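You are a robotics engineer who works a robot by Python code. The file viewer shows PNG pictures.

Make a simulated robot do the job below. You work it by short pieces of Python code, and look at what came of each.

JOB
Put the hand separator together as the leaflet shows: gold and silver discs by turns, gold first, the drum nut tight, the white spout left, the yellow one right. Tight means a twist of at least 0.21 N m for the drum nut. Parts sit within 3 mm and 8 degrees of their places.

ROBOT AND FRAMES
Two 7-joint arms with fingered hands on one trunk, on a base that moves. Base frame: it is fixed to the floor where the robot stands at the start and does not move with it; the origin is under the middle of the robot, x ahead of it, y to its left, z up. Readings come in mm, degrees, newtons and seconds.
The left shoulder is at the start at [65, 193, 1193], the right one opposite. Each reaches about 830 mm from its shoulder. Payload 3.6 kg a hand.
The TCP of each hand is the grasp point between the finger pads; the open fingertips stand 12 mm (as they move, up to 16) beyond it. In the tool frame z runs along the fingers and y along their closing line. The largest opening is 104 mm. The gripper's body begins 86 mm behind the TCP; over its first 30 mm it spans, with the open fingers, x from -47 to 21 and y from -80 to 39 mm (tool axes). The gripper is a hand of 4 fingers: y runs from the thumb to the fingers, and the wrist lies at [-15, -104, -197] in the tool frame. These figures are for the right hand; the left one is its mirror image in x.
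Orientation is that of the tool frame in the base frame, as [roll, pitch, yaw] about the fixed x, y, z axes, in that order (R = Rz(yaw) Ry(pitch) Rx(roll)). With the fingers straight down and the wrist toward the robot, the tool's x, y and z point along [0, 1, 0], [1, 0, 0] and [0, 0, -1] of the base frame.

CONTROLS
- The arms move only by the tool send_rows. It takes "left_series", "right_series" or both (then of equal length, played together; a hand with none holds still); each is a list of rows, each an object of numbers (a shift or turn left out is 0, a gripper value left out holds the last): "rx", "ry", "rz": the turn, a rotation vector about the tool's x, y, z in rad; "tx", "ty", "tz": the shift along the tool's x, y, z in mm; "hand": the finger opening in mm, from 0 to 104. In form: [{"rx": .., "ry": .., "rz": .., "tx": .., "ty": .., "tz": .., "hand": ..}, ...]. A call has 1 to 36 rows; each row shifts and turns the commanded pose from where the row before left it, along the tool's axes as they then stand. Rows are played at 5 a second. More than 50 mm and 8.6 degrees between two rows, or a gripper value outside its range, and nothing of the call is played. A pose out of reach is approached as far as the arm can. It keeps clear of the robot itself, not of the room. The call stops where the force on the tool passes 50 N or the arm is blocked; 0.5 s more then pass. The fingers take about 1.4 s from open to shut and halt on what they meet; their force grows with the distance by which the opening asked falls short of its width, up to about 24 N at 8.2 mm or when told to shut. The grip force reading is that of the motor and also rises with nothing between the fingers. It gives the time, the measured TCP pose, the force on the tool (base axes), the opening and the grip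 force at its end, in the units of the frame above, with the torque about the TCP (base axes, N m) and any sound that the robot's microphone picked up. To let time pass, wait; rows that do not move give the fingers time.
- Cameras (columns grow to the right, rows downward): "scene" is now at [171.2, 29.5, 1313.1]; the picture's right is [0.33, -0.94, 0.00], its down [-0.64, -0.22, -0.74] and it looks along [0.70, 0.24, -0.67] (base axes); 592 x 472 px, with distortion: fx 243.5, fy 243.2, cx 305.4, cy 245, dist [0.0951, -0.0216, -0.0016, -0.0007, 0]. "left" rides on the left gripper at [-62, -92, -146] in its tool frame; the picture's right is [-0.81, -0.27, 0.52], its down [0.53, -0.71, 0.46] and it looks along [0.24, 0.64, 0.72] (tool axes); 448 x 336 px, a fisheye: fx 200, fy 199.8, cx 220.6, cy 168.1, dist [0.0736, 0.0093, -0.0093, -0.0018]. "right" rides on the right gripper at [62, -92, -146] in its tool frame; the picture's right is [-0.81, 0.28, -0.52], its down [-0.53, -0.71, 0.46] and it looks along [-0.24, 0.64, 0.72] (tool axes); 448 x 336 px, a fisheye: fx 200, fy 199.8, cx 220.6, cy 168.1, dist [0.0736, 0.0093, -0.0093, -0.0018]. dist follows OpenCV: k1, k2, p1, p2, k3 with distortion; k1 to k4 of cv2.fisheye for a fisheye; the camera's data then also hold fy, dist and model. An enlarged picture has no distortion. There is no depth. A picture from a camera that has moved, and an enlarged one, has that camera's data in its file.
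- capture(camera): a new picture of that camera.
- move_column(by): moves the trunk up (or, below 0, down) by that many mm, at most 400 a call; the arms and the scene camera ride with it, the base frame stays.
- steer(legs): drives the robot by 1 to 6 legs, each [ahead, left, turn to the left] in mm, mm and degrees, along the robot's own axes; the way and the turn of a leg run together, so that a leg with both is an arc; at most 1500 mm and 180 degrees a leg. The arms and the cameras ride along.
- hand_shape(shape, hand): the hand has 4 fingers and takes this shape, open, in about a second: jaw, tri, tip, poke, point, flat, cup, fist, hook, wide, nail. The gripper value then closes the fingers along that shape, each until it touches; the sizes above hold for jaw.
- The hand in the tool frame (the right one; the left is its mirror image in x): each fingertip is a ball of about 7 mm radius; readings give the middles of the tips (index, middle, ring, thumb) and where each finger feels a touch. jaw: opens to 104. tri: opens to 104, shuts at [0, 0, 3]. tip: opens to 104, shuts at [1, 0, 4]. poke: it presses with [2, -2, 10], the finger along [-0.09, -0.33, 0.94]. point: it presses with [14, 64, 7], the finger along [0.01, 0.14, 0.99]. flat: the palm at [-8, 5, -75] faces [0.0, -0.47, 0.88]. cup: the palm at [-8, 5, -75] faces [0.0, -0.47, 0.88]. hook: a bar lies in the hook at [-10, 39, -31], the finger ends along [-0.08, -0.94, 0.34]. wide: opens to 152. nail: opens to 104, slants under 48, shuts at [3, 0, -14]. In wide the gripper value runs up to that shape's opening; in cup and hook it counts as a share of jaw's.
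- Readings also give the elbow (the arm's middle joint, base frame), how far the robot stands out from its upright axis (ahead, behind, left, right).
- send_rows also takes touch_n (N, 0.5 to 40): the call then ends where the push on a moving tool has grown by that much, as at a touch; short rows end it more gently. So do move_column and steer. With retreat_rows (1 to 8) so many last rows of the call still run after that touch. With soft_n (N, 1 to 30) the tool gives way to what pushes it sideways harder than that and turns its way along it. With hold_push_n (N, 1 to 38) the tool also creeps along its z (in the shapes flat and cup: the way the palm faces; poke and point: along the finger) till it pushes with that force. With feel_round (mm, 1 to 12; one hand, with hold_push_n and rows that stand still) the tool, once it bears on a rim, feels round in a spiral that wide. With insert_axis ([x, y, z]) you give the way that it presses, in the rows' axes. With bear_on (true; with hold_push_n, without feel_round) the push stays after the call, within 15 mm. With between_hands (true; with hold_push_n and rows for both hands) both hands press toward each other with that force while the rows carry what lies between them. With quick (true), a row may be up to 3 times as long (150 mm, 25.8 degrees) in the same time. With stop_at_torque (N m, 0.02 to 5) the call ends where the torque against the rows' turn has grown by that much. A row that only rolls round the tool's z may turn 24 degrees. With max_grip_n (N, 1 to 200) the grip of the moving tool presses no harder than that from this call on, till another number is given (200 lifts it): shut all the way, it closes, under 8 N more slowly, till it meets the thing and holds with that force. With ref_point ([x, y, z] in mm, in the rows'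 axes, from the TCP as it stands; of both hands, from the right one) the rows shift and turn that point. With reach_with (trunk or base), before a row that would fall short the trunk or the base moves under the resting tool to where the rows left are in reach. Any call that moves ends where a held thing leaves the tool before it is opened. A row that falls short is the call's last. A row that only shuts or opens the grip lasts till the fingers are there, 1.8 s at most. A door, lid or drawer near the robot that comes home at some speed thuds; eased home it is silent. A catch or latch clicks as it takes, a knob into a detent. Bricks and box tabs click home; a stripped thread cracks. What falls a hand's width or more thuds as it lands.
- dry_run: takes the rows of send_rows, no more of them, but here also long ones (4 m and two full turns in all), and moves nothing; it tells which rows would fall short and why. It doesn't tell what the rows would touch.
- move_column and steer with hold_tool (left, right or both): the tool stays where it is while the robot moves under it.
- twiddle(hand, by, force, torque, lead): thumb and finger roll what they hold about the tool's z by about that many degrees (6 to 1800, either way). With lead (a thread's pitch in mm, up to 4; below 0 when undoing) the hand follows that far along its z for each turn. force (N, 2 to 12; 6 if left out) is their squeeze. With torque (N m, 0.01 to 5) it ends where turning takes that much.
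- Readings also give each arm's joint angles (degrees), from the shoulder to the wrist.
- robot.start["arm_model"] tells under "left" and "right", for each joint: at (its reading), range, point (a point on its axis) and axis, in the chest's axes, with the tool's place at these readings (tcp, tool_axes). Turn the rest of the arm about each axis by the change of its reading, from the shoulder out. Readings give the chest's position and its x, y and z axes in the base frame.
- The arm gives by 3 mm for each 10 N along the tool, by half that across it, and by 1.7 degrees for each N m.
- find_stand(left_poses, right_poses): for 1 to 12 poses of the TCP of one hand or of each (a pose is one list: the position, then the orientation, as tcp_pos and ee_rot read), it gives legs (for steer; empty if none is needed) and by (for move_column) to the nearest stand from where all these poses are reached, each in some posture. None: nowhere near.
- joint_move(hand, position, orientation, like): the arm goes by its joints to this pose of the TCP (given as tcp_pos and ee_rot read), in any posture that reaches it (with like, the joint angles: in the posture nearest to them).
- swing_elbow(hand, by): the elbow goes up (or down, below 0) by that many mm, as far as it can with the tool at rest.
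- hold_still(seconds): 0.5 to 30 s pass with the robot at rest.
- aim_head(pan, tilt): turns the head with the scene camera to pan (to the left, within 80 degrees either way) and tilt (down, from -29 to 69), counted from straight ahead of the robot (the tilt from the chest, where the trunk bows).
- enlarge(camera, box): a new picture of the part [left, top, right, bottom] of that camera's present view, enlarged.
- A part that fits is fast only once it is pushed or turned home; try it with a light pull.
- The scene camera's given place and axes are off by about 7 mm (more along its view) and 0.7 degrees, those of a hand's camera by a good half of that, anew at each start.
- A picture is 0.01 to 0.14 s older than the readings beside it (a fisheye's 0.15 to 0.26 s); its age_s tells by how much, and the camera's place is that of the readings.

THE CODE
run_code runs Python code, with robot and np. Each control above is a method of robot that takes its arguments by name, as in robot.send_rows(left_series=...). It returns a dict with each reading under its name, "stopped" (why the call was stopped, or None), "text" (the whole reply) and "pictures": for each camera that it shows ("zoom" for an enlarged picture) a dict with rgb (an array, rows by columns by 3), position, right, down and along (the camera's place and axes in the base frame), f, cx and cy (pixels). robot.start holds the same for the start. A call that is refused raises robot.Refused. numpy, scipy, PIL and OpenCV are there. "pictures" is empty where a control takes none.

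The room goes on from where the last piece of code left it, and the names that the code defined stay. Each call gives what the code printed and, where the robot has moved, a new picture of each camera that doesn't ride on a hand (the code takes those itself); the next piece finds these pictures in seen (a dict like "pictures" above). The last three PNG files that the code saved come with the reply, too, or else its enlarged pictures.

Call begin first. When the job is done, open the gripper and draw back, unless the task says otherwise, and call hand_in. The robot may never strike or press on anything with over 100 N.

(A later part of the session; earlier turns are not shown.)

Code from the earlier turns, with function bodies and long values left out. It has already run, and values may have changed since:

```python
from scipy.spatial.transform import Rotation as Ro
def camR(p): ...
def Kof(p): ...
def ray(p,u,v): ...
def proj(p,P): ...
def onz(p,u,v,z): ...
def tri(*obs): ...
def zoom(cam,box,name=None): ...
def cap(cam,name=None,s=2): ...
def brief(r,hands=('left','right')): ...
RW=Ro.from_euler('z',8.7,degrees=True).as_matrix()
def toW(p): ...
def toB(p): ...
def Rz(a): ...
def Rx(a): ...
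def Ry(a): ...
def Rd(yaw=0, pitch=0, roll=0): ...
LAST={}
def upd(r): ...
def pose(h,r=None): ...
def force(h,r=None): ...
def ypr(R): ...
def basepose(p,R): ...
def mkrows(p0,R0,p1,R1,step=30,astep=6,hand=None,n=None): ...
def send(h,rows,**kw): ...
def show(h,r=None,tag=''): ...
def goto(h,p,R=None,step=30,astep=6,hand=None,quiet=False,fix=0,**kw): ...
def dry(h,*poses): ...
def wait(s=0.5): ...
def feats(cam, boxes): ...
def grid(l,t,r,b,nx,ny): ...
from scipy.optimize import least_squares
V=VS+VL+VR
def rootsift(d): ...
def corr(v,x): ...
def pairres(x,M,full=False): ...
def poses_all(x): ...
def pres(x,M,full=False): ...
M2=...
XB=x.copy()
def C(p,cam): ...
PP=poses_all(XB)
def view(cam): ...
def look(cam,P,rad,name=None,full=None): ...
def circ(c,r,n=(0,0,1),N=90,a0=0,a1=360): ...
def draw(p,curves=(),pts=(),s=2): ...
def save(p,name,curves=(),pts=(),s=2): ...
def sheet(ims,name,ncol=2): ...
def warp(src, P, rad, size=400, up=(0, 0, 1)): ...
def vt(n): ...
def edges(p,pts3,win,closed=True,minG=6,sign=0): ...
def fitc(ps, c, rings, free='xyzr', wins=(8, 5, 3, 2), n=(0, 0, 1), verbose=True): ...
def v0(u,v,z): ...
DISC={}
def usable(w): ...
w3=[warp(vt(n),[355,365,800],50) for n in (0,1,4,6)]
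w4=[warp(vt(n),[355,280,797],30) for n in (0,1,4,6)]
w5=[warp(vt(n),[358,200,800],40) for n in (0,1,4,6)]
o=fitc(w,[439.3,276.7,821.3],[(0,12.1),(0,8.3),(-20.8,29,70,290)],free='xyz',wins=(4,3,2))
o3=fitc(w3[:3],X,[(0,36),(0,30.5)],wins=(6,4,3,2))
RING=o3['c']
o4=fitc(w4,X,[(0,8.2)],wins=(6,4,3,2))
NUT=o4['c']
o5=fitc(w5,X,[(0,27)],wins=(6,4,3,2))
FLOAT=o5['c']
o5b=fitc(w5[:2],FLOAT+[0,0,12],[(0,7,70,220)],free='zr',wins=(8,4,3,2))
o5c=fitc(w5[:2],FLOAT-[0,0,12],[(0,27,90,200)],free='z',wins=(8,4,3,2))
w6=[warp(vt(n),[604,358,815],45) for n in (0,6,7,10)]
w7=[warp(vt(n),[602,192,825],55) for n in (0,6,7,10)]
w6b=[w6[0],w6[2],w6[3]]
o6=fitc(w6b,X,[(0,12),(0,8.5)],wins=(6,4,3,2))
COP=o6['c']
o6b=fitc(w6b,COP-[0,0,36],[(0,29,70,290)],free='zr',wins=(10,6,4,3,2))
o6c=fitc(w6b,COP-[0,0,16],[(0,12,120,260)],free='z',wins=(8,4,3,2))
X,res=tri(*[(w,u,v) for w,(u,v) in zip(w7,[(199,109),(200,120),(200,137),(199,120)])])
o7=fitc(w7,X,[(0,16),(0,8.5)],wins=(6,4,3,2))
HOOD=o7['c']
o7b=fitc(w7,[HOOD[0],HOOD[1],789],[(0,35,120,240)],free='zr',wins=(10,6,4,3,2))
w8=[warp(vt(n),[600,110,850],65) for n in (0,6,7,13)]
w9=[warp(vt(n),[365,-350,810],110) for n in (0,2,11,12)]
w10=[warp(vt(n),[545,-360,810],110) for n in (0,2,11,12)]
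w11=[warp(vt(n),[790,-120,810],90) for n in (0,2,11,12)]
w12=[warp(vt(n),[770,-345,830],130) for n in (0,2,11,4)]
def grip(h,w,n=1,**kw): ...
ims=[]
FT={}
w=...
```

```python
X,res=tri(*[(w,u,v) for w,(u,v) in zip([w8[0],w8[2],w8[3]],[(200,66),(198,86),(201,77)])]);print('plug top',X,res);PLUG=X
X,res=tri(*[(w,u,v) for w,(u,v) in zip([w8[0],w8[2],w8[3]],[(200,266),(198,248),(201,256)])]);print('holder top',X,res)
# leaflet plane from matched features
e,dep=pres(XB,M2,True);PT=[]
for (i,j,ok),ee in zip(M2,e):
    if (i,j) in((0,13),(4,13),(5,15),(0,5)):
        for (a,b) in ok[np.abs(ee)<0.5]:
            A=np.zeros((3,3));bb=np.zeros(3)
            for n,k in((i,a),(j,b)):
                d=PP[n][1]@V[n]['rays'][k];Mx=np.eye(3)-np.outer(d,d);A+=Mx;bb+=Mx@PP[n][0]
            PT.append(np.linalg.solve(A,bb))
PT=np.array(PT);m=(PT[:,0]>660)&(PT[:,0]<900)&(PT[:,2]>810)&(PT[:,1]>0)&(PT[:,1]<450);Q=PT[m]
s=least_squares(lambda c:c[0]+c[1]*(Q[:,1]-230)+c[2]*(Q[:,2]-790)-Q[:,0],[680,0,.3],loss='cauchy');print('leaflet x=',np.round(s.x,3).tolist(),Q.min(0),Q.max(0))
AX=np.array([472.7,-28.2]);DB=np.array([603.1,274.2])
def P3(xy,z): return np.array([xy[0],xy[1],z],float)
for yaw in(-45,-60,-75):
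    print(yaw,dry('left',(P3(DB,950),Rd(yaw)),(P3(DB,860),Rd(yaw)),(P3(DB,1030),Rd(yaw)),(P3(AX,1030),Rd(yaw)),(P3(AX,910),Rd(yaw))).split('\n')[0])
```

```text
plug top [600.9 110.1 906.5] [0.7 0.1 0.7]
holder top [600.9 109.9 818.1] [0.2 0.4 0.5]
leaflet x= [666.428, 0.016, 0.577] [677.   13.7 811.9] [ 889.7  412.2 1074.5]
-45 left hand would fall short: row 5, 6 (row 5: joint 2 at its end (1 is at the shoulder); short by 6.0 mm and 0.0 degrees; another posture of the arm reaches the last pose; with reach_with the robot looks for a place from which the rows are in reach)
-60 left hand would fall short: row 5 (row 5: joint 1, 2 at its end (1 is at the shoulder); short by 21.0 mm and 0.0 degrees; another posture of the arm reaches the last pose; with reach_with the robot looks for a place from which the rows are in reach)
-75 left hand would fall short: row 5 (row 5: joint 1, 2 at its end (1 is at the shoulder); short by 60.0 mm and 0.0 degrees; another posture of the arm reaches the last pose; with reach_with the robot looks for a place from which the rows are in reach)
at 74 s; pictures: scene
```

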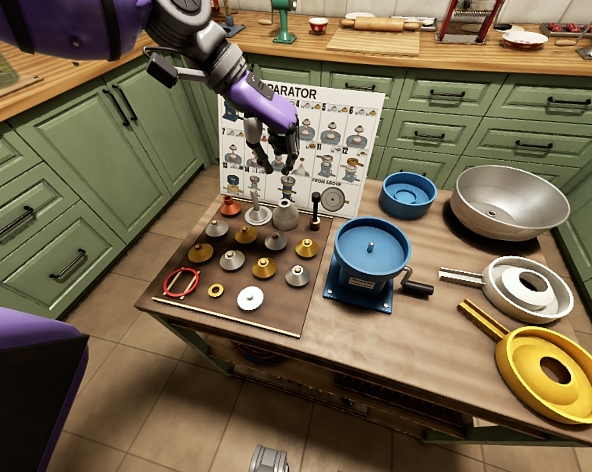

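```python
AM=robot.start['arm_model']
def fk(h,q,chest=None):
    m=AM[h];R=np.eye(3);t=np.zeros(3);pts=[];axs=[]
    for k in range(7):
        a=np.array(m['axis'][k]);a=a/np.linalg.norm(a);c=np.array(m['point'][k]);pts.append(R@c+t);axs.append(R@a)
        Rk=Ro.from_rotvec(a*np.radians(q[k]-m['at'][k])).as_matrix();t=R@(c-Rk@c)+t;R=R@Rk
    cp,cR=chest or chestW()
    return cp+cR@(R@np.array(m['tcp'])+t), cR@R@np.array(m['tool_axes']).T, np.array(pts)@cR.T+cp, np.array(axs)@cR.T
def chestW(): return toW(LAST['chest position']),RW.T@np.array(LAST['chest axes']).T
def ik(h,p,R,q0,chest=None,center=0.0):
    lo,hi=np.array(AM[h]['range']).T;q=np.clip(np.array(q0,float),lo,hi);chest=chest or chestW()
    for it in range(60):
        pp,RR,pts,axs=fk(h,q,chest);e=np.concatenate([np.array(p)-pp,200*Ro.from_matrix(R@RR.T).as_rotvec()])
        J=np.vstack([np.cross(axs,pp-pts).T,200*axs.T]);Jp=J.T@np.linalg.inv(J@J.T+100*np.eye(6))
        g=np.exp(-(q-lo)/10)-np.exp(-(hi-q)/10)
        dq=np.degrees(Jp@e)+(center*(np.eye(7)-Jp@J)@(g/(np.linalg.norm(g)+1e-3))*4 if it<45 else 0);dq*=min(1,20/np.abs(dq).max());q=np.clip(q+dq,lo,hi)
        if not center and np.linalg.norm(e)<0.2: break
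    return q,np.linalg.norm(e),min((q-lo).min(),(hi-q).min()),pts[3]
def iks(h,p,R,n=12,chest=None):
    lo,hi=np.array(AM[h]['range']).T;rng=np.random.default_rng(0);out=[]
    for k in range(n):
        q,e,mg,el=ik(h,p,R,LAST[h+'_joint angles'] if k==0 else rng.uniform(lo*.8,hi*.8),chest,1.0)
        if e<1 and not any(np.abs(q-o[0]).max()<25 for o in out): out.append((q,mg,el))
    return out
print(LAST['left_joint angles'],toW(LAST['left_elbow']),chestW()[0],LAST['trunk travel left (down, up)']);print(fk('left',LAST['left_joint angles'])[0],pose('left')[0])
for z in(910,1030,1150):
  for yaw in(0,-30,-60,-90):
    print(z,yaw)
    for q,mg,el in iks('left',P3(AX,z),Rd(yaw),8): print('    ',np.round(q),round(mg),el)
```

```text
[-36.4, 131.0, 54.2, 92.1, 140.1, -52.4, -59.8] [ 269.4  413.7 1281.1] [  47.3    0.8 1202.5] [-425.0, 111.0]
[ 519.1  169.1 1021.9] [ 520.4  169.7 1019.7]
910 0
     [  86.   19.  -75.  114. -153.  100. -100.] 11 [ 331.9  267.6 1047.6]
     [  54.   -1.  -42.  114.   -7. -108.   40.] 7 [232.  170.2 929.6]
     [ 118.   18. -109.  114. -133.   80.  -74.] 30 [ 370.5  262.5 1195.1]
910 -30
     [  76.   24.  -62.  115. -147.   85. -138.] 17 [ 299.8  295.5 1013.3]
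     [ 102.   29.  -91.  115. -137.   69. -117.] 27 [ 341.8  322.  1123.5]
910 -60
     [  51.   -8.  -17.  109.   24. -104.  -29.] 11 [219.5 141.8 926.1]
     [  55.    2.  -26.  109. -146.   98.  162.] 10 [238.5 193.7 932.9]
     [ 100.   33.  -87.  109. -115.   53. -161.] 11 [ 331.6  340.4 1119.9]
910 -90
     [  58.  -13.   -9.   95.   33. -115.  -59.] 0 [248.  118.8 950.6]
     [  78.   22.  -52.   95. -105.   80.  147.] 25 [ 309.3  287.5 1021.7]
1030 0
     [ 104.   18.  -71.  116. -133.  108.  -97.] 7 [ 365.4  261.8 1137.4]
     [ 133.   20. -101.  116. -115.   83.  -81.] 28 [ 356.6  271.6 1276.9]
1030 -30
     [  92.   22.  -57.  117. -131.   96. -134.] 19 [ 344.5  286.1 1087.1]
     [ 119.   30.  -87.  117. -118.   74. -118.] 27 [ 349.5  323.1 1211. ]
1030 -60
     [  71.   -2.  -23.  111. -139.  114.  171.] 1 [303.1 174.6 991.1]
     [-53. 147.  83. 111.  86. -51.  21.] 0 [ 336.2  341.9 1244. ]
     [ 107.   32.  -73.  111. -104.   69. -162.] 10 [ 341.9  335.2 1157.2]
1030 -90
     [ 94.  23. -54.  97. -93.  84. 156.] 16 [ 346.3  294.6 1100.4]
1150 0
     [ 140.   20.  -87.  109. -102.   92.  -92.] 23 [ 340.7  273.5 1319. ]
1150 -30
     [ 125.   26.  -71.  110. -104.   87. -126.] 28 [ 351.5  306.8 1250. ]
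1150 -60
     [ 117.   27.  -63.  103.  -93.   81. -164.] 8 [ 353.5  313.6 1213.4]
1150 -90
at 74 s; pictures: none, as the robot has not moved
```

```python
QF=[110,28,-90,115,-125,72,-118]
for nm,p in [('db',P3(DB,860)),('dbhi',P3(DB,1030)),('ring',RING),('ringhi',RING+[0,0,100]),('nut',NUT),('float',FLOAT),('a3',DISC['s_a3']-[0,0,20]),('b0',DISC['s_b0']-[0,0,20]),('cop',COP),('plug',PLUG)]:
    for yaw in (20,0,-30,-60,-90):
        q,e,mg,el=ik('left',p,Rd(yaw),QF,center=1);print(nm,yaw,np.round(q),'err',round(e),'margin',round(mg),el)
```

```text
db 20 [ 107.   50. -102.   92. -135.   59. -100.] err 0 margin 29 [ 281.4  416.3 1153.3]
db 0 [ 104.   55.  -97.   90. -128.   46. -127.] err 0 margin 36 [ 263.   431.5 1146.6]
db -30 [ 104.   55.  -97.   80.  -90.   35. -172.] err 52 margin 0 [ 262.   432.6 1147.8]
db -60 [  86.   37.  -49.   49.  -89.   70. -172.] err 253 margin 0 [ 300.5  366.4 1080.8]
db -90 [  96.   28.  -57.   26.  -80.   85. -172.] err 415 margin 0 [ 360.   278.6 1131.9]
dbhi 20 [ 123.   54.  -94.   97. -119.   75. -113.] err 0 margin 40 [ 270.4  428.7 1218. ]
dbhi 0 [ 121.   58.  -90.   96. -111.   65. -137.] err 0 margin 35 [ 254.   442.7 1209. ]
dbhi -30 [ 114.   58.  -81.   86.  -90.   60. -172.] err 40 margin 0 [ 253.1  443.9 1192.4]
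dbhi -60 [ 100.   43.  -48.   61.  -89.   85. -172.] err 196 margin 0 [ 303.9  390.1 1145.1]
dbhi -90 [ 114.   25.  -55.   17.  -84.  100. -172.] err 345 margin 0 [ 351.6  319.8 1190.8]
ring 20 [  83.   88. -103.  129. -164.   53.  -82.] err 24 margin 0 [  91.9  504.5 1167.9]
ring 0 [  94.   93. -113.  125. -164.   34. -103.] err 9 margin 0 [  71.5  506.3 1178.4]
ring -30 [  56.   93.  -74.  116. -109.   13. -172.] err 30 margin 0 [  76.   506.5 1189.4]
ring -60 [  53.   84.  -58.   97.  -60.   41. -172.] err 288 margin 0 [ 105.4  500.8 1148.4]
ring -90 [  43.   59.  -20.   82.  -82.   84. -172.] err 350 margin 0 [ 139.4  455.7 1039.3]
ringhi 20 [  98.   99.  -98.  141. -148.   60.  -99.] err 0 margin 3 [  41.8  505.9 1196.5]
ringhi 0 [  98.  104.  -98.  136. -136.   42. -127.] err 0 margin 8 [  18.5  503.1 1204.6]
ringhi -30 [  86.  104.  -85.  125.  -91.   29. -172.] err 69 margin 0 [  26.6  503.4 1218.4]
ringhi -60 [ 137.   95. -126.  109.  -65.   52. -172.] err 240 margin 0 [  66.9  506.3 1176.6]
ringhi -90 [  55.   75.  -34.   94.  -67.   80. -172.] err 322 margin 0 [ 131.9  491.6 1124.5]
nut 20 [  83.   76. -104.  136. -164.   71.  -75.] err 35 margin 0 [ 147.4  489.2 1131.6]
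nut 0 [  69.   82.  -89.  134. -164.   52.  -96.] err 33 margin 0 [ 111.8  499.1 1143. ]
nut -30 [  82.   87.  -99.  126. -148.   25. -140.] err 0 margin 16 [ 100.2  503.3 1163.4]
nut -60 [  77.   83.  -86.  114.  -82.   29. -172.] err 187 margin 0 [ 118.1  499.4 1152.5]
nut -90 [  43.   61.  -31.   99.  -83.   72. -172.] err 297 margin 0 [ 136.7  461.1 1047.5]
float 20 [ 102.   54. -126.  138. -164.   86.  -57.] err 12 margin 0 [ 255.8  433.3 1129. ]
float 0 [  78.   68.  -98.  139. -164.   70.  -89.] err 43 margin 0 [ 175.5  471.5 1100.9]
float -30 [  74.   76.  -91.  133. -160.   41. -126.] err 0 margin 4 [ 142.6  488.5 1122.4]
float -60 [ 125.   68. -144.  124. -127.   15. -168.] err 0 margin 3 [ 198.4  476.8 1190.3]
float -90 [  61.   64.  -59.  110.  -86.   57. -172.] err 241 margin 0 [ 169.6  462.4 1071.8]
a3 20 [ 106.   34. -120.  121. -151.   84.  -56.] err 0 margin 13 [ 330.2  348.1 1131.6]
a3 0 [  97.   45. -110.  123. -160.   73.  -81.] err 0 margin 4 [ 289.7  393.1 1105.9]
a3 -30 [  83.   54.  -91.  120. -152.   51. -126.] err 0 margin 12 [ 236.2  429.7 1079.7]
a3 -60 [ 117.   48. -131.  112. -125.   17. -155.] err 0 margin 16 [ 291.   409.8 1179.7]
a3 -90 [  75.   45.  -68.   95.  -89.   59. -172.] err 218 margin 0 [ 253.   396.4 1046.8]
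b0 20 [  92.   67.  -96.  101. -147.   51. -100.] err 0 margin 17 [ 198.6  469.5 1129.7]
b0 0 [  88.   70.  -91.   97. -135.   35. -128.] err 0 margin 29 [ 182.4  476.8 1130.2]
b0 -30 [  76.   68.  -73.   85.  -89.   34. -172.] err 108 margin 0 [ 179.7  472.5 1109.4]
b0 -60 [  69.   47.  -35.   54.  -88.   72. -172.] err 291 margin 0 [ 235.5  411.  1046.2]
b0 -90 [  86.   38.  -51.   29.  -79.   85. -172.] err 452 margin 0 [ 328.8  331.5 1096.4]
cop 20 [ 102.   57.  -99.   84. -133.   49. -111.] err 0 margin 31 [ 253.1  438.2 1140.6]
cop 0 [ 105.   59. -104.   80. -117.   34. -141.] err 0 margin 31 [ 246.   445.5 1150.8]
cop -30 [  82.   53.  -61.   64.  -89.   48. -172.] err 141 margin 0 [ 243.2  428.6 1088.6]
cop -60 [  94.   32.  -50.   14.  -81.   73. -172.] err 338 margin 0 [ 315.9  356.1 1100.6]
cop -90 [  99.   27.  -57.    6.  -77.   89. -172.] err 415 margin 0 [ 323.8  347.7 1108.1]
plug 20 [ 116.   29. -107.   93. -129.   73.  -84.] err 0 margin 35 [ 350.   323.  1187.1]
plug 0 [ 113.   36. -102.   96. -131.   62. -106.] err 0 margin 33 [ 333.  354. 1172.]
plug -30 [ 117.   40. -108.   91. -110.   40. -147.] err 0 margin 25 [ 322.6  371.4 1188.4]
plug -60 [  97.   36.  -73.   75.  -90.   57. -172.] err 128 margin 0 [ 319.9  356.3 1112.5]
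plug -90 [ 101.   12.  -55.   25.  -88.   83. -172.] err 324 margin 0 [ 368.6  234.  1128.2]
at 74 s; pictures: none, as the robot has not moved
```

```python
QG=[110,28,-90,115,55,-72,62]
for nm,p in [('ax',P3(AX,910)),('axhi',P3(AX,1050)),('db',P3(DB,860)),('dbhi',P3(DB,1030)),('ring',RING),('ringhi',RING+[0,0,100]),('nut',NUT),('float',FLOAT),('a3',DISC['s_a3']-[0,0,20]),('b0',DISC['s_b0']-[0,0,20]),('cop',COP),('plug',PLUG)]:
    for yaw in (0,-30,-60,-90):
        q,e,mg,el=ik('left',p,Rd(yaw),QG,center=1);print(nm,yaw,np.round(q),'err',round(e),'margin',round(mg),el)
```

```text
ax 0 [ 115.   19. -106.  114.   46.  -82.  103.] err 0 margin 30 [ 369.3  266.5 1181.6]
ax -30 [104.  29. -93. 115.  44. -68.  64.] err 0 margin 29 [ 343.6  321.8 1130.5]
ax -60 [100.  33. -87. 108.  65. -53.  19.] err 0 margin 36 [ 331.5  340.4 1119.8]
ax -90 [ 99.  30. -83.  95.  93. -57. -31.] err 0 margin 49 [ 338.3  324.2 1114.4]
axhi 0 [135.  20. -99. 115.  68. -84.  98.] err 0 margin 29 [ 353.   273.  1287.7]
axhi -30 [123.  30. -87. 117.  66. -73.  61.] err 0 margin 27 [ 347.9  322.9 1229.5]
axhi -60 [117.  33. -81. 110.  82. -64.  19.] err 0 margin 34 [ 341.6  340.3 1200.7]
axhi -90 [115.  30. -79.  97. 105. -67. -25.] err 0 margin 47 [ 349.3  324.9 1194.3]
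db 0 [ 88.  54. -75.  90.  48. -53.  45.] err 0 margin 54 [ 250.2  429.9 1104.9]
db -30 [ 86.  54. -69.  80.  78. -47.  -8.] err 0 margin 64 [ 248.   429.1 1098.4]
db -60 [ 89.  46. -67.  61. 103. -61. -58.] err 0 margin 54 [ 278.6  401.2 1097.1]
db -90 [ 100.   29.  -79.   24.  118.  -84. -102.] err 0 margin 22 [ 341.3  320.8 1119.4]
dbhi 0 [113.  58. -80.  96.  66. -69.  41.] err 0 margin 46 [ 255.7  441.9 1189.8]
dbhi -30 [109.  58. -74.  86.  87. -63.  -3.] err 0 margin 52 [ 254.1  442.7 1178.7]
dbhi -60 [112.  51. -77.  68. 110. -72. -47.] err 0 margin 43 [ 281.3  419.9 1186.2]
dbhi -90 [119.  37. -87.  40. 125. -92. -86.] err 0 margin 23 [ 329.9  360.  1206.8]
ring 0 [  81.   92. -101.  125.   13.  -34.   78.] err 0 margin 19 [  73.7  506.4 1180.5]
ring -30 [ 76.  93. -93. 115.  73. -14.  -3.] err 0 margin 29 [  72.1  506.6 1185.3]
ring -60 [ 76.  89. -88. 104. 125. -33. -76.] err 0 margin 39 [  93.3  504.6 1170.9]
ring -90 [ 73.  80. -78.  93. 124. -58. -99.] err 0 margin 40 [ 126.8  496.5 1144.1]
ringhi 0 [ 97. 104. -97. 136.  43. -42.  53.] err 0 margin 8 [  19.   503.2 1205.7]
ringhi -30 [ 96. 104. -94. 125.  88. -32. -12.] err 0 margin 19 [  20.4  503.3 1207.9]
ringhi -60 [ 97.  98. -92. 113. 118. -47. -62.] err 0 margin 31 [  52.4  506.5 1196.7]
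ringhi -90 [ 93.  88. -84. 102. 125. -68. -89.] err 0 margin 39 [ 100.1  504.6 1181.6]
nut 0 [  82.   82. -103.  134.    8.  -51.   87.] err 0 margin 10 [ 118.4  498.9 1149.2]
nut -30 [  83.   87. -100.  126.   32.  -25.   41.] err 0 margin 18 [ 100.6  503.3 1163.8]
nut -60 [ 83.  84. -95. 116.  99. -26. -46.] err 0 margin 28 [ 113.5  501.  1158.7]
nut -90 [ 78.  77. -83. 105. 115. -50. -83.] err 0 margin 39 [ 142.9  491.3 1135.6]
float 0 [  83.   67. -105.  138.    7.  -70.   93.] err 0 margin 6 [ 183.2  470.6 1107.9]
float -30 [  84.   75. -102.  133.   18.  -40.   58.] err 0 margin 11 [ 151.9  488.1 1132.3]
float -60 [  89.   76. -102.  124.   66.  -27.   -8.] err 0 margin 20 [ 155.5  488.6 1140.6]
float -90 [ 86.  70. -93. 114. 103. -43. -63.] err 0 margin 30 [ 179.4  477.  1125.7]
a3 0 [ 87.  46. -98. 123.  19. -75.  91.] err 0 margin 21 [ 269.3  399.5 1075.8]
a3 -30 [ 86.  54. -95. 120.  28. -50.  57.] err 0 margin 24 [ 242.5  429.4 1089.1]
a3 -60 [ 87.  55. -91. 112.  64. -36.   0.] err 0 margin 32 [ 239.8  433.7 1094.6]
a3 -90 [ 83.  50. -81.  99.  96. -51. -53.] err 0 margin 45 [ 253.5  413.8 1075.3]
b0 0 [ 77.  70. -77.  97.  45. -38.  47.] err 0 margin 47 [ 173.6  476.2 1113.8]
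b0 -30 [ 72.  68. -67.  85.  89. -35. -22.] err 0 margin 59 [ 173.9  472.5 1102.1]
b0 -60 [ 71.  59. -55.  68. 107. -59. -70.] err 0 margin 56 [ 204.2  447.8 1075.2]
b0 -90 [  87.   48.  -74.   44.  118.  -79. -105.] err 0 margin 36 [ 268.1  408.2 1089.9]
cop 0 [ 81.  58. -68.  80.  56. -45.  29.] err 0 margin 64 [ 226.3  443.1 1094.8]
cop -30 [ 81.  55. -62.  66.  91. -47. -30.] err 0 margin 64 [ 237.4  433.1 1089. ]
cop -60 [ 90.  43. -66.  38. 111. -68. -79.] err 0 margin 36 [ 290.2  388.5 1097.2]
cop -90 [  99.   28.  -81.    7.  122.  -89. -116.] err 31 margin 5 [ 317.   361.8 1114.8]
plug 0 [103.  37. -89.  96.  45. -68.  68.] err 0 margin 47 [ 326.   356.7 1136. ]
plug -30 [ 97.  40. -78.  91.  61. -55.  24.] err 0 margin 53 [ 308.2  374.5 1115. ]
plug -60 [ 97.  38. -76.  77.  91. -55. -27.] err 0 margin 60 [ 316.9  362.3 1115.5]
plug -90 [102.  28. -78.  55. 111. -72. -71.] err 0 margin 43 [ 345.6  315.7 1127.3]
at 74 s; pictures: none, as the robot has not moved
```

```python
upd(robot.hand_shape(shape='tri',hand='left'))
goto('left',[480,330,1080],Rd(-55),step=40,astep=7,hand=45)
def jm(h,p,R,q0):
    q,e,mg,el=ik(h,np.array(p,float),R,q0,center=1);print('ik',np.round(q),e,mg,el)
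    pb,ob=basepose(p,R);r=upd(robot.joint_move(hand=h,position=pb,orientation=ob,like=[float(a) for a in q]));show(h);print(r[h+'_joint angles']);return r
jm('left',[480,330,1080],Rd(-55),QG)
yaw=-55
print(dry('left',(P3(DB,950),Rd(yaw)),(P3(DB,860),Rd(yaw)),(P3(DB,1030),Rd(yaw)),(P3(AX,1030),Rd(yaw)),(P3(AX,910),Rd(yaw))).split('\n')[0])
```

```text
[left] t=76.5 p=[ 478.2  330.6 1078.6] ypr=[-55.    0.3  -0.3] F=[ 0.1 -0.2  0.9] T=[-0.01, 0.0, 0.04] gap=45.2 gf=0.2 stop=None
    > left joints allow a turn about the tool's z of: [130.0, -200.0]
ik [113.  77. -71.  97. 112. -75. -35.] 3.1166622308106045e-13 39.7863567193436 [ 162.2  491.2 1197.8]
[left] t=80.8 p=[ 481.2  330.8 1081.1] ypr=[-55.2   0.2   0.1] F=[0.5 0.2 0.6] T=[0.0, 0.02, -0.02] gap=45.0 gf=0.0 stop=None
[108.2, 76.4, -65.4, 96.7, 111.2, -76.3, -34.8]
every row is in reach
at 81 s; pictures: scene
```

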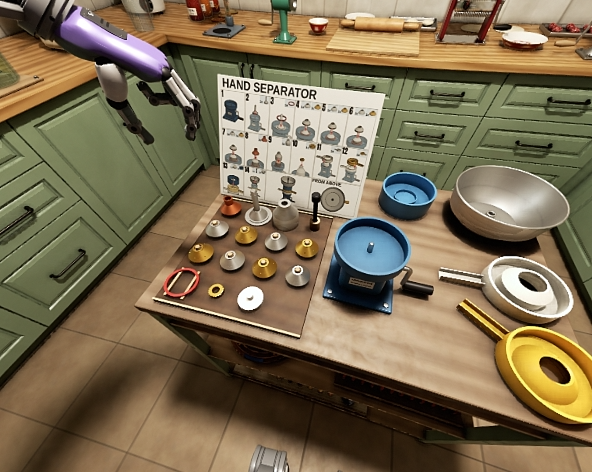

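```python
def tips(h):
    p,R=pose(h);return [p+R@np.array(t) for t in LAST[h+'_fingertips']]
def tipc(h,z): return [circ(t,7,n=z['position']-t,N=20) for t in tips(h)]
def lookw(cam,P,rad,size=448,full=None,up=None):
    z=look(cam,P,rad*1.25,full=full);return warp(z,P,rad,size,up if up is not None else (0,0,1))
R=Rd(-55);T=P3(DB,862)-R@[0,1.5,0]
goto('left',T+[0,0,90],R,step=40,quiet=True)
goto('left',T+[0,0,40],R,step=15,fix=2)
goto('left',T,R,step=8,touch_n=5,fix=1)
a=lookw('scene',P3(DB,850),70);b=lookw('left',P3(DB,850),70)
cs=[circ(P3(DB,881.6),6.1),circ(P3(DB,792.8),38.1)]
sheet([draw(z,cs+tipc('left',z),s=1) for z in(a,b)],'a')
```

```text
[left] t=84.6 p=[602.8 274.8 902.6] ypr=[-55.3  -0.2  -0. ] F=[-0.9  0.5  0.3] T=[-0.0, 0.04, -0.01] gap=45.0 gf=0.1 stop=None
    > left joints allow a turn about the tool's z of: [40.0, -180.0]
[left] t=87.3 p=[603.2 276.2 863.3] ypr=[-55.3   0.2   0.2] F=[ 0.1  0.1 -0.3] T=[-0.05, 0.03, 0.02] gap=45.0 gf=0.0 stop=None
    > left joints allow a turn about the tool's z of: [30.0, -180.0]
at 87 s; pictures: scene, a.png
```

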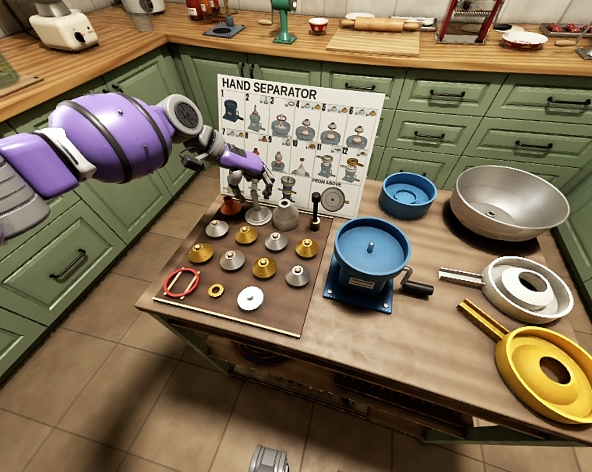

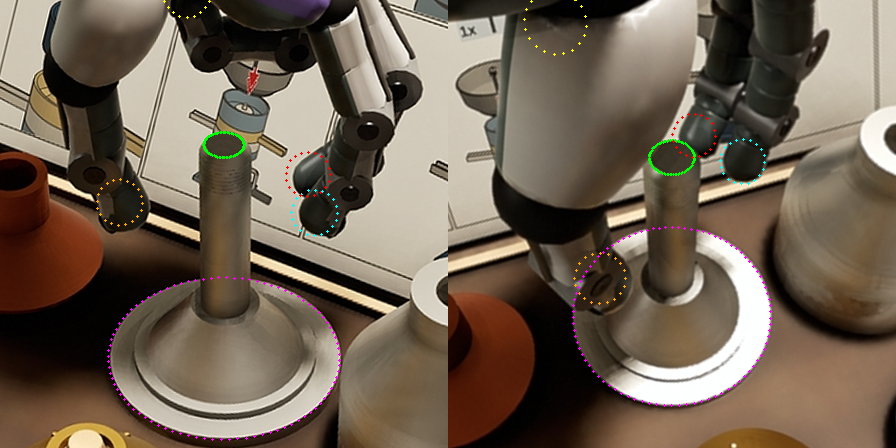

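```python
r=grip('left',22,1);r=grip('left',0,3,max_grip_n=12);show('left');print(r['left_fingertips'],[l for l in r['text'].split('\n') if 'touch' in l])
p,R=pose('left')
goto('left',p+[0,0,30],R,step=8);wait(0.6);show('left')
p,R=pose('left');c=P3(DB,792.8+p[2]-863)
a=lookw('scene',c+[0,0,45],70);b=lookw('left',c+[0,0,45],70)
o=fitc([a,b],c,[(0,38.1,70,290),(88.8,6.1),(3.1,25.8,90,270)],free='xyzn',wins=(10,6,4,3,2))
print('in tool',(o['c']-p)@R,o['ax']@R*57.3)
sheet([draw(z,o['curves']+tipc('left',z),s=1) for z in(a,b)],'a')
```

```text
[left] t=90.6 p=[603.1 276.2 863.1] ypr=[-55.3   0.2   0.2] F=[ 0.4 -0.1  0. ] T=[0.01, -0.02, 0.01] gap=6.6 gf=8.2 stop=None
    > left_mean force: [-0.04, -0.19, 0.4]
    > left_touch: [[-4.8, 7.9, 3.8], [6.4, 8.1, 3.7], -, [0.6, -6.5, 2.9]]
    > right_mean force: [0.09, -0.05, 0.0]
    > left joints allow a turn about the tool's z of: [30.0, -180.0]
[[-8.7, 10.6, 4.0], [9.6, 11.9, 3.5], [25.2, -7.0, -63.6], [0.2, -10.8, 2.8]] ['left_touch: [[-4.8, 7.9, 3.8], [6.4, 8.1, 3.7], -, [0.6, -6.5, 2.9]]']
[left] t=91.8 p=[602.7 275.  893. ] ypr=[-55.3   0.2   0.2] F=[ 0.3  0.5 -1.6] T=[-0.01, 0.01, 0.01] gap=4.8 gf=12.1 stop=None
    > left_touch: [[-6.3, 8.1, 4.9], [6.3, 7.7, 4.1], -, [0.5, -4.9, 2.3]]
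    > left joints allow a turn about the tool's z of: [40.0, -180.0]
[left] t=92.4 p=[602.9 275.  892.7] ypr=[-55.3   0.2   0.2] F=[-0.  -0.2 -1.9] T=[-0.03, 0.02, 0.01] gap=4.7 gf=11.9 stop=None
    > left_mean force: [-0.09, 0.07, -0.97]
    > left_touch: [[-6.5, 8.4, 5.1], [5.8, 8.3, 4.2], -, [0.8, -5.3, 3.2]]
    > right_mean force: [0.01, 0.04, 0.0]
c [603.9 273.2 822.9] r [38.1  6.1 25.8] dz [ 0.  88.8  3.1] tilt [-0.7 -2.1] med 0.38 N 367
in tool [-0.4  1.8 69.8] [ -1.5   1.5 -57.3]
at 92 s; pictures: scene, a.png
```

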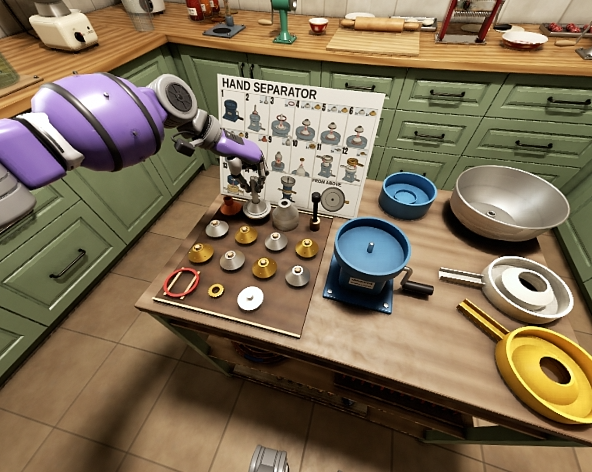

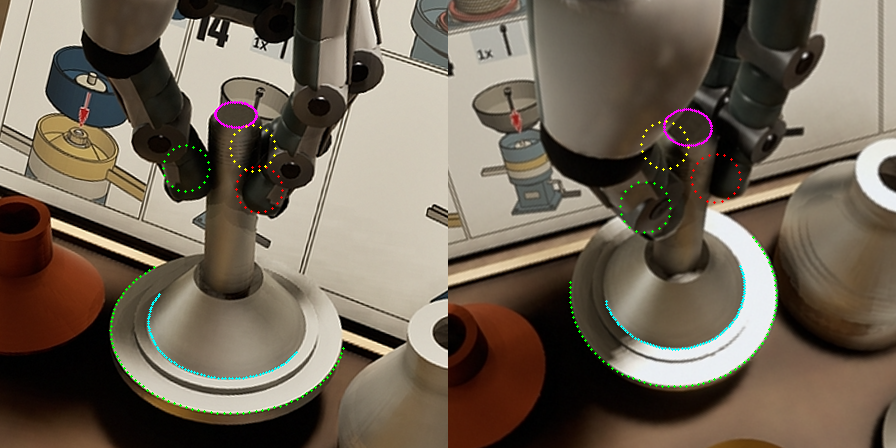

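```python
def intool(h,o):
    p,R=pose(h);return (o['c']-p)@R,o['ax']@R
def plan(ct,at,P,R0):
    a=R0@at;v=np.cross(a,[0,0,1]);s=np.linalg.norm(v)
    R=Ro.from_rotvec(v/(s+1e-12)*np.arcsin(min(s,1))).as_matrix()@R0
    return np.array(P,float)-R@ct,R
def held(h,ct,at):
    p,R=pose(h);return p+R@ct,R@at
ct,at=intool('left',o)
p,R=pose('left');goto('left',[p[0]-20,p[1],1035],R,step=20,quiet=True)
T,R=plan(ct,at,P3(AX,965),Rd(-60));goto('left',T,R,step=25,quiet=True)
T,R=plan(ct,at,P3(AX,930),Rd(-60));goto('left',T,R,step=10,fix=1);wait(0.5)
c,ax=held('left',ct,at)
a=lookw('scene',c+[0,0,15],95,600);b=lookw('left',c+[0,0,15],95,600)
DBR=[(0,38.1,70,290),(88.8,6.1),(3.1,25.8,90,270)]
o=fitc([a,b],c,DBR,free='xyzn',n=ax,wins=(8,6,4,3,2))
oh=fitc([a,b],P3(AX,919.5),[(0,71),(0,65.8)],free='xyz',wins=(4,3,2))
sheet([draw(z,o['curves']+oh['curves'],s=1) for z in(a,b)],'a')
```

```text
[left] t=99.2 p=[ 474.9  -24.3 1000.7] ypr=[-59.9   1.4  -1.7] F=[-0.3  0.5 -2.2] T=[0.0, 0.02, 0.03] gap=7.4 gf=11.7 stop=None
    > left_touch: [[-4.8, 8.2, 3.9], [5.8, 8.1, 4.7], -, [0.1, -6.0, 3.0]]
    > left joints allow a turn about the tool's z of: [170.0, -160.0]
c [473.5 -25.9 930.4] r [38.1  6.1 25.8] dz [ 0.  88.8  3.1] tilt [ 1.9 -2.1] med 0.48 N 330
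c [473.1 -27.9 919.6] r [71.  65.8] dz [0. 0.] tilt [0. 0.] med 0.46 N 255
at 100 s; pictures: scene, a.png
```

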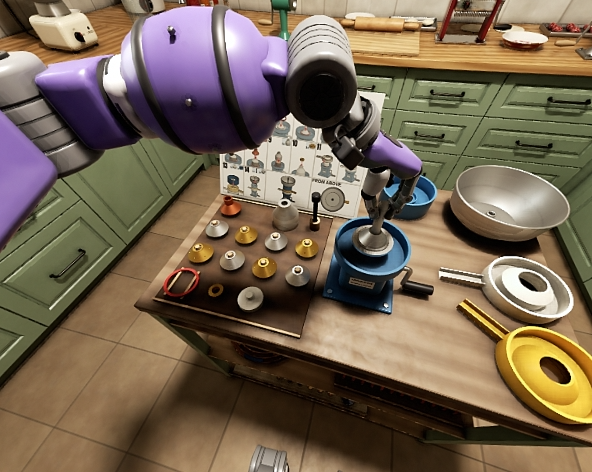

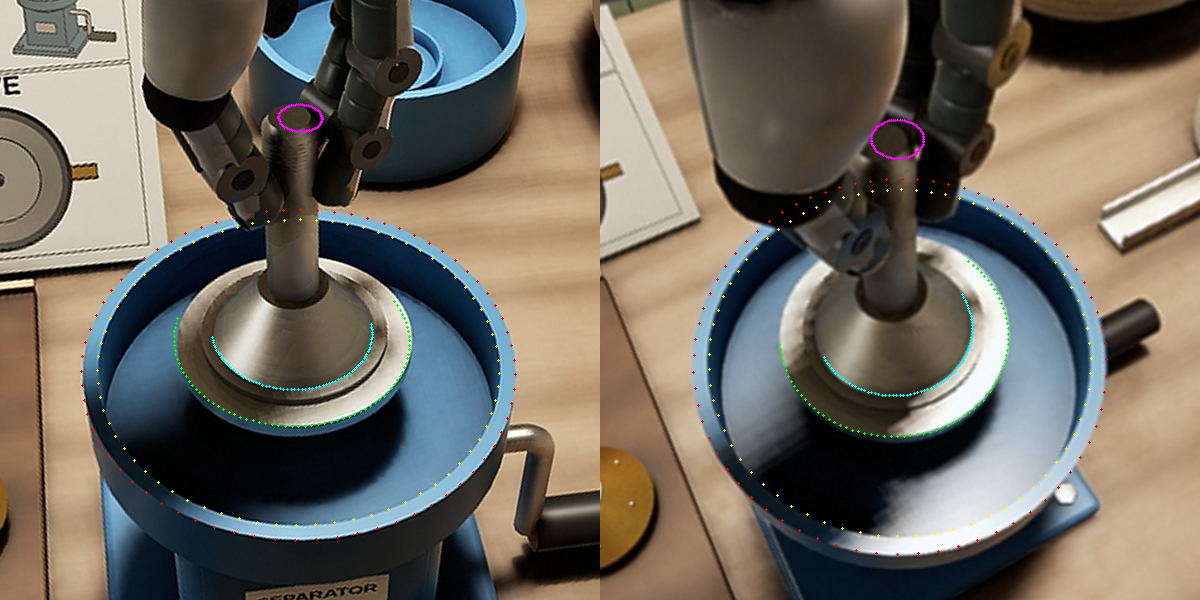

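```python
def sil(p,c,ax,dz0,dz1,r,r1=None,N=16):
    r1=r if r1 is None else r1;out=[]
    for sg in(1,-1):
        L=[]
        for t in np.linspace(0,1,N):
            q=c+ax*(dz0+(dz1-dz0)*t);rr=r+(r1-r)*t;v=p['position']-q;h_=v@ax;v=v-ax*h_;D=np.linalg.norm(v);e1=v/D;e2=np.cross(ax,e1)
            cs=np.clip((rr+h_*(r1-r)/(dz1-dz0))/D,-1,1);L.append(q+rr*(cs*e1+sg*np.sqrt(1-cs*cs)*e2))
        out.append(np.array(L))
    return out
def fitm(ps,c,rings=(),cyls=(),free='xyz',wins=(6,4,3,2),n=(0,0,1),verbose=True,minG=6):
    # rigid body of revolution. rings (dz,r[,half]) half: arc half-angle toward the camera (negative: away); cyls (dz0,dz1,r[,r1])
    ps=ps if isinstance(ps,list) else [ps];n=np.array(n,float);th=np.array(list(c)+[n[0]/n[2]*50,n[1]/n[2]*50],float)
    m=np.array(['x' in free,'y' in free,'z' in free]+['n' in free]*2)
    def curves(th,p):
        ax=np.array([th[3]/50,th[4]/50,1.]);ax/=np.linalg.norm(ax);out=[]
        v=p['position']-np.array(c);a=np.degrees(np.arctan2(v[1],v[0]))
        for g in rings:
            hf=g[2] if len(g)>2 else 180;a0=a+(180 if hf<0 else 0);hf=abs(hf)
            out.append(circ(th[:3]+ax*g[0],g[1],ax,int(np.clip(g[1]*hf/60,20,90)),a0-hf,a0+hf))
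        for g in cyls: out+=sil(p,th[:3],ax,*g)
        return out,ax
    for w in wins:
        E=[[edges(p,cv,w,minG=minG) for cv in curves(th,p)[0]] for p in ps]
        def f(y):
            t=th.copy();t[m]=y
            return np.concatenate([((proj(p,cv)-e[0])*e[1]).sum(1)[e[2]] for p,Ep in zip(ps,E) for cv,e in zip(curves(t,p)[0],Ep)]+[(y-th[m])*0.01])
        s=least_squares(f,th[m],loss='cauchy',f_scale=max(0.6,w/4));th[m]=s.x
    o=dict(c=th[:3].copy(),ax=curves(th,ps[0])[1],cv=[curves(th,p)[0] for p in ps],med=np.median(np.abs(s.fun)),N=len(s.fun))
    if verbose: print('c',o['c'],'tilt',np.degrees(o['ax'][:2]),'med %.2f N %d'%(o['med'],o['N']))
    return o
def over(ps,os,name='a',ncol=2,extra=(),s=1):
    sheet([draw(p,sum([o['cv'][k] for o in os],[])+list(extra),s=s) for k,p in enumerate(ps)],name,ncol)
top,res=tri((a,293,117),(b,289,137));print(top,res,np.degrees((top-o['c'])/88.8)[:2])
MDB=dict(rings=[(0,38.1,110),(3.1,25.8,90),(23.6,11.1,80)],cyls=[(27,60,7.5)])
o=fitm([a,b],o['c'],free='xyzn',n=top-o['c'],**MDB)
over([a,b],[o],extra=[circ(o['c']+o['ax']*88.8,6.1)])
print(intool('left',o),ct,at)
```

```text
[ 477.8  -27.5 1018.7] [0.3 0.3] [ 2.7 -1.1]
c [473.6 -26.  928.9] tilt [ 4.2 -1.1] med 0.29 N 280
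(array([ 0.1, -1. , 71.9]), array([ 0. ,  0.1, -1. ])) [-0.4  1.8 69.8] [-0.  0. -1.]
at 100 s; pictures: a.png
```

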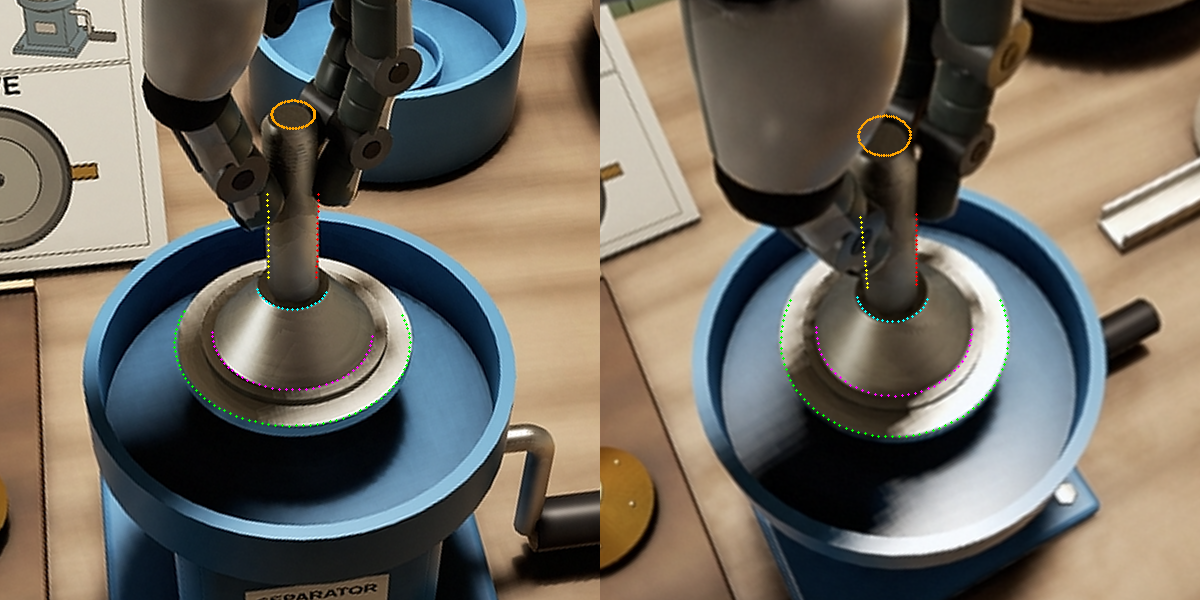

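```python
CAMT={'right':(np.array([62,-92,-146.]),np.array([[-0.81,0.28,-0.52],[-0.53,-0.71,0.46],[-0.24,0.64,0.72]]).T),'left':(np.array([-62,-92,-146.]),np.array([[-0.81,-0.27,0.52],[0.53,-0.71,0.46],[0.24,0.64,0.72]]).T)}
def viewpose(h,campos,target,px,R0):
    cp,cR=CAMT[h];th=np.array([px[0]-220.6,px[1]-168.1])/200;a=np.linalg.norm(th);d=np.array([*(th/a*np.sin(a)),np.cos(a)]);dt=cR@d;dt/=np.linalg.norm(dt)
    w=np.array(target,float)-campos;w/=np.linalg.norm(w);u=R0@dt;v=np.cross(u,w)
    R=Ro.from_rotvec(v/np.linalg.norm(v)*np.arccos(u@w)).as_matrix()@R0
    return np.array(campos,float)-R@cp,R
for cp in([330,-240,1035],[400,-290,1035],[470,-310,1035]):
  for y0 in (20,50):
    T,R=viewpose('right',cp,P3(AX,940),(130,110),Rd(y0))
    q,e,mg,el=ik('right',T,R,LAST['right_joint angles'],center=1);print(cp,T,ypr(R),np.round(q),round(e),round(mg),el,dry('right',(T+[0,0,100],R),(T,R)).split('\n')[0][:100])
```

```text
[330, -240, 1035] [ 465.1 -196.7  918.8] [24.6 20.2 16.9] [-49. 102.  44. 122.  14.  -6.  83.] 0 17 [ 154.5 -492.5 1196.2] every row is in reach
[330, -240, 1035] [ 484.4 -197.6  945.7] [36.8 27.1  1.3] [-46. 102.  45. 124.  -4.  -8.  86.] 0 20 [ 153.1 -492.9 1200.2] every row is in reach
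[400, -290, 1035] [ 500.2 -204.8  907.2] [36.7 15.6 26.1] [-64. 112.  62.  96. 160. -28. -60.] 0 2 [ 207.1 -471.3 1179.9] every row is in reach
[400, -290, 1035] [ 523.1 -202.6  930.9] [47.2 24.2 11.8] [-65. 111.  67.  98. 161. -25. -76.] 0 1 [ 203.8 -473.  1180. ] every row is in reach
[470, -310, 1035] [ 531.  -203.6  898.7] [47.2 10.8 33. ] [-66. 127.  65.  70. 164. -53. -63.] 24 0 [ 275.5 -424.  1174.6] every row is in reach
[470, -310, 1035] [ 556.7 -196.7  919.8] [56.5 20.9 19.5] [-66. 127.  70.  71. 164. -51. -77.] 28 0 [ 273.4 -426.1 1176.9] every row is in reach
at 100 s; pictures: scene
```

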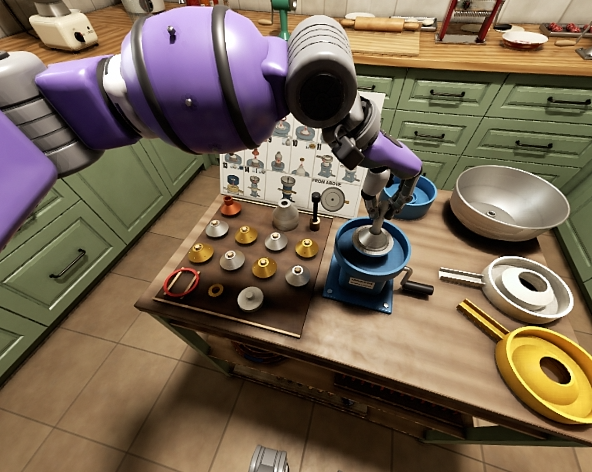

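```python
p,R=pose('left');goto('left',p+[0,0,15],R,quiet=True)
goto('right',[460,-370,1100],Rd(40),step=40,astep=7,hand=10,quiet=True)
jm('right',[460,-370,1100],Rd(40),QG)
TV,RV=viewpose('right',[350,-260,1035],P3(AX,940),(130,110),Rd(50));print(TV,ypr(RV))
t=dry('right',(TV+[0,-30,80],RV),(TV,RV));print(t[:200])
if 'every row' in t:
    goto('right',TV+[0,-30,80],RV,quiet=True);goto('right',TV,RV,step=20,touch_n=6)
wait(0.6);show('left')
def views(P,rad,size=500,cs=('scene','left','right')): return [lookw(c,P,rad,size) for c in cs]
ps=views(P3(AX,955),95)
oh=fitm(ps,P3(AX,919.5),[(0,71),(0,65.8)],wins=(4,3,2))
o=fitm(ps,o['c']+[0,0,15.5],free='xyzn',n=o['ax'],wins=(8,6,4,3,2),**MDB)
over(ps,[o,oh],ncol=3,extra=[circ(o['c']+o['ax']*88.8,6.1)])
```

```text
ik [111.  85. -66. 101. 108. -75. -22.] 2.3656729927306337e-13 40.23754197459314 [ 121.4 -500.3 1201.4]
[right] t=106.9 p=[ 461.5 -369.6 1100.9] ypr=[39.6  0.1  0.3] F=[-0.1 -0.5  0.6] T=[-0.02, -0.02, -0.01] gap=10.1 gf=0.1 stop=None
    > left_touch: [[-5.8, 6.8, 4.1], [5.8, 7.4, 3.6], -, [-0.2, -6.3, 3.1]]
[-59.9, 95.1, 106.6, 100.9, 108.4, -75.3, -22.1]
[ 496.  -201.5  940.8] [40.1 26.4  4.9]
every row is in reach
right fingertips at the last pose, as now bent (base frame): [[766.0, 196.0, 941.0], [779.0, 186.0, 940.0], [791.0, 174.0, 943.0], [756.0, 175.0, 931.0]]
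[right] t=112.6 p=[ 493.3 -200.5  943.3] ypr=[40.2 26.3  5.1] F=[ 0.7  0.1 -0.8] T=[0.02, 0.04, -0.02] gap=10.1 gf=0.1 stop=None
    > left_touch: [[-6.5, 6.4, 4.5], [4.6, 7.6, 4.8], -, [-0.5, -6.3, 3.6]]
    > right joints allow a turn about the tool's z of: [0.0, 0.0]
[left] t=113.2 p=[ 474.   -24.3 1015.5] ypr=[-59.9   1.4  -1.7] F=[-0.5  0.5 -2.1] T=[0.03, 0.01, 0.02] gap=7.2 gf=12.5 stop=None
    > left_mean force: [-0.1, -0.17, -1.42]
    > left_touch: [[-6.7, 7.1, 4.0], [5.2, 7.6, 5.2], -, [0.8, -6.5, 3.8]]
    > right_mean force: [-0.24, 0.07, 0.01]
c [472.5 -27.1 919.4] tilt [0. 0.] med 0.36 N 404
c [472.  -26.2 944.3] tilt [ 2.2 -0. ] med 0.32 N 377
at 113 s; pictures: scene, a.png
```

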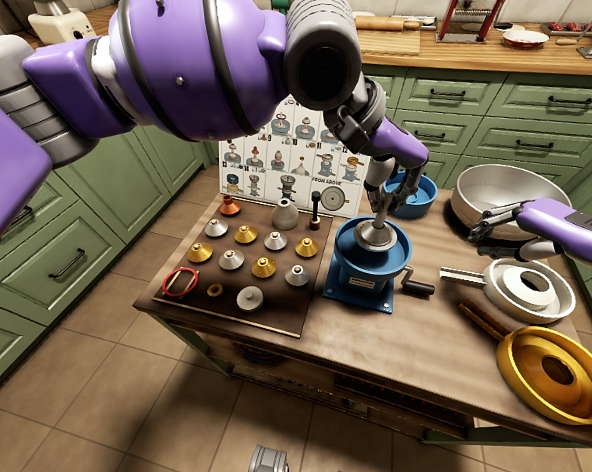

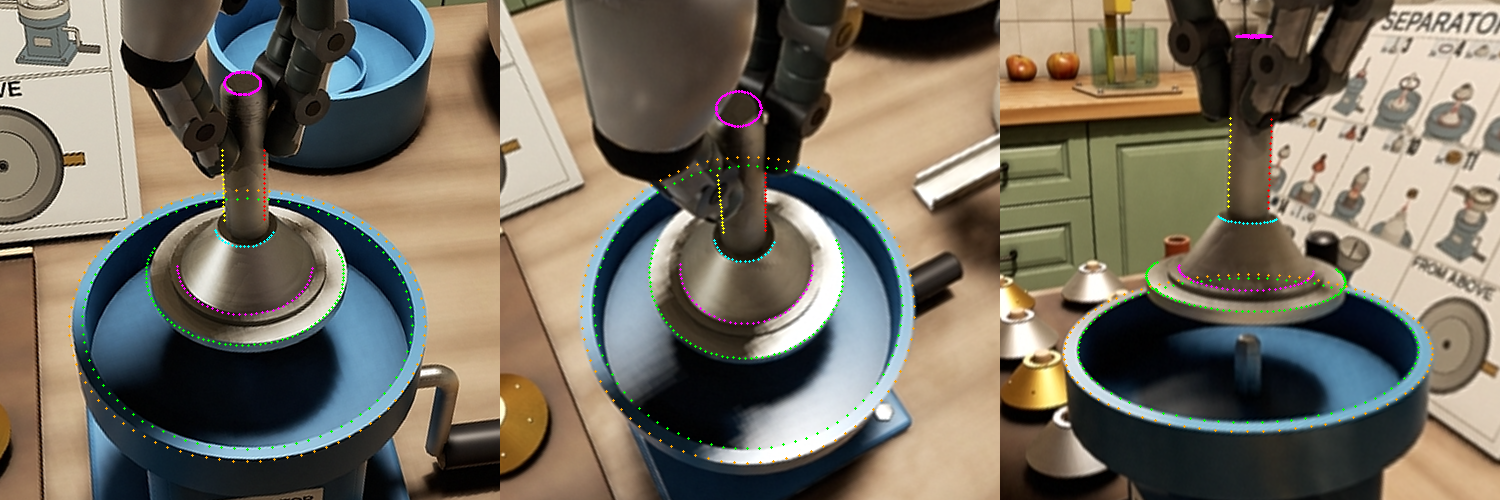

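```python
HOUS=dict(rings=[(0,71),(0,65.8)])
def anchor(ps,c0=None,model=None,wins=(5,3,2)):
    c0=P3(AX,919.5) if c0 is None else c0;model=model or HOUS;out=[]
    for p in ps:
        o=fitm(p,c0,free='xy',wins=wins,verbose=False,**model);d=o['c']-c0;d-=p['along']*(d@p['along'])
        if np.linalg.norm(d)<3 and o['N']>30: p['position']=p['position']-d
        out.append((np.round(d,1).tolist(),o['N']))
    print('anchor',out);return ps
def correct(h,o,P,level=True,**kw):
    # move so that the measured part (o) comes to P with its axis upright
    p,R=pose(h);ct,at=intool(h,o)
    T,R2=plan(ct,at,P,R) if level else (p+np.array(P)-o['c'],R)
    return goto(h,T,R2,**kw)
def rel(h,d,step=10,**kw):
    p,R=pose(h);return goto(h,p+np.array(d,float),R,step=step,**kw)
anchor(ps);o=fitm(ps,o['c'],free='xyzn',n=o['ax'],wins=(3,2),**MDB)
correct('left',o,P3(AX,928),step=8);wait(0.5)
ps=anchor(views(P3(AX,945),90));o=fitm(ps,P3(AX,928),free='xyzn',wins=(6,4,3,2),**MDB)
over(ps,[o],ncol=3,extra=[circ(o['c']+o['ax']*88.8,6.1)])
```

```text
anchor [([0.3, 0.1, 0.2], 173), ([-0.1, 1.5, -0.5], 157), ([-0.7, 0.4, 0.1], 160)]
c [472.1 -27.4 944.3] tilt [2.4 0.6] med 0.28 N 411
[left] t=114.2 p=[472.6 -26.8 998.5] ypr=[-60.    2.1   0.9] F=[ 0.   0.2 -1.5] T=[0.01, -0.0, -0.02] gap=7.2 gf=12.2 stop=None
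    > left_touch: [[-6.5, 6.7, 3.5], [5.2, 7.8, 4.9], -, [0.5, -6.4, 3.0]]
    > left joints allow a turn about the tool's z of: [180.0, -150.0]
anchor [([0.2, 0.1, 0.2], 171), ([-0.4, 1.7, -0.7], 152), ([-0.7, 0.4, 0.1], 162)]
c [472.9 -28.7 929.1] tilt [-0.2 -0.5] med 0.26 N 435
at 115 s; pictures: scene, a.png
```

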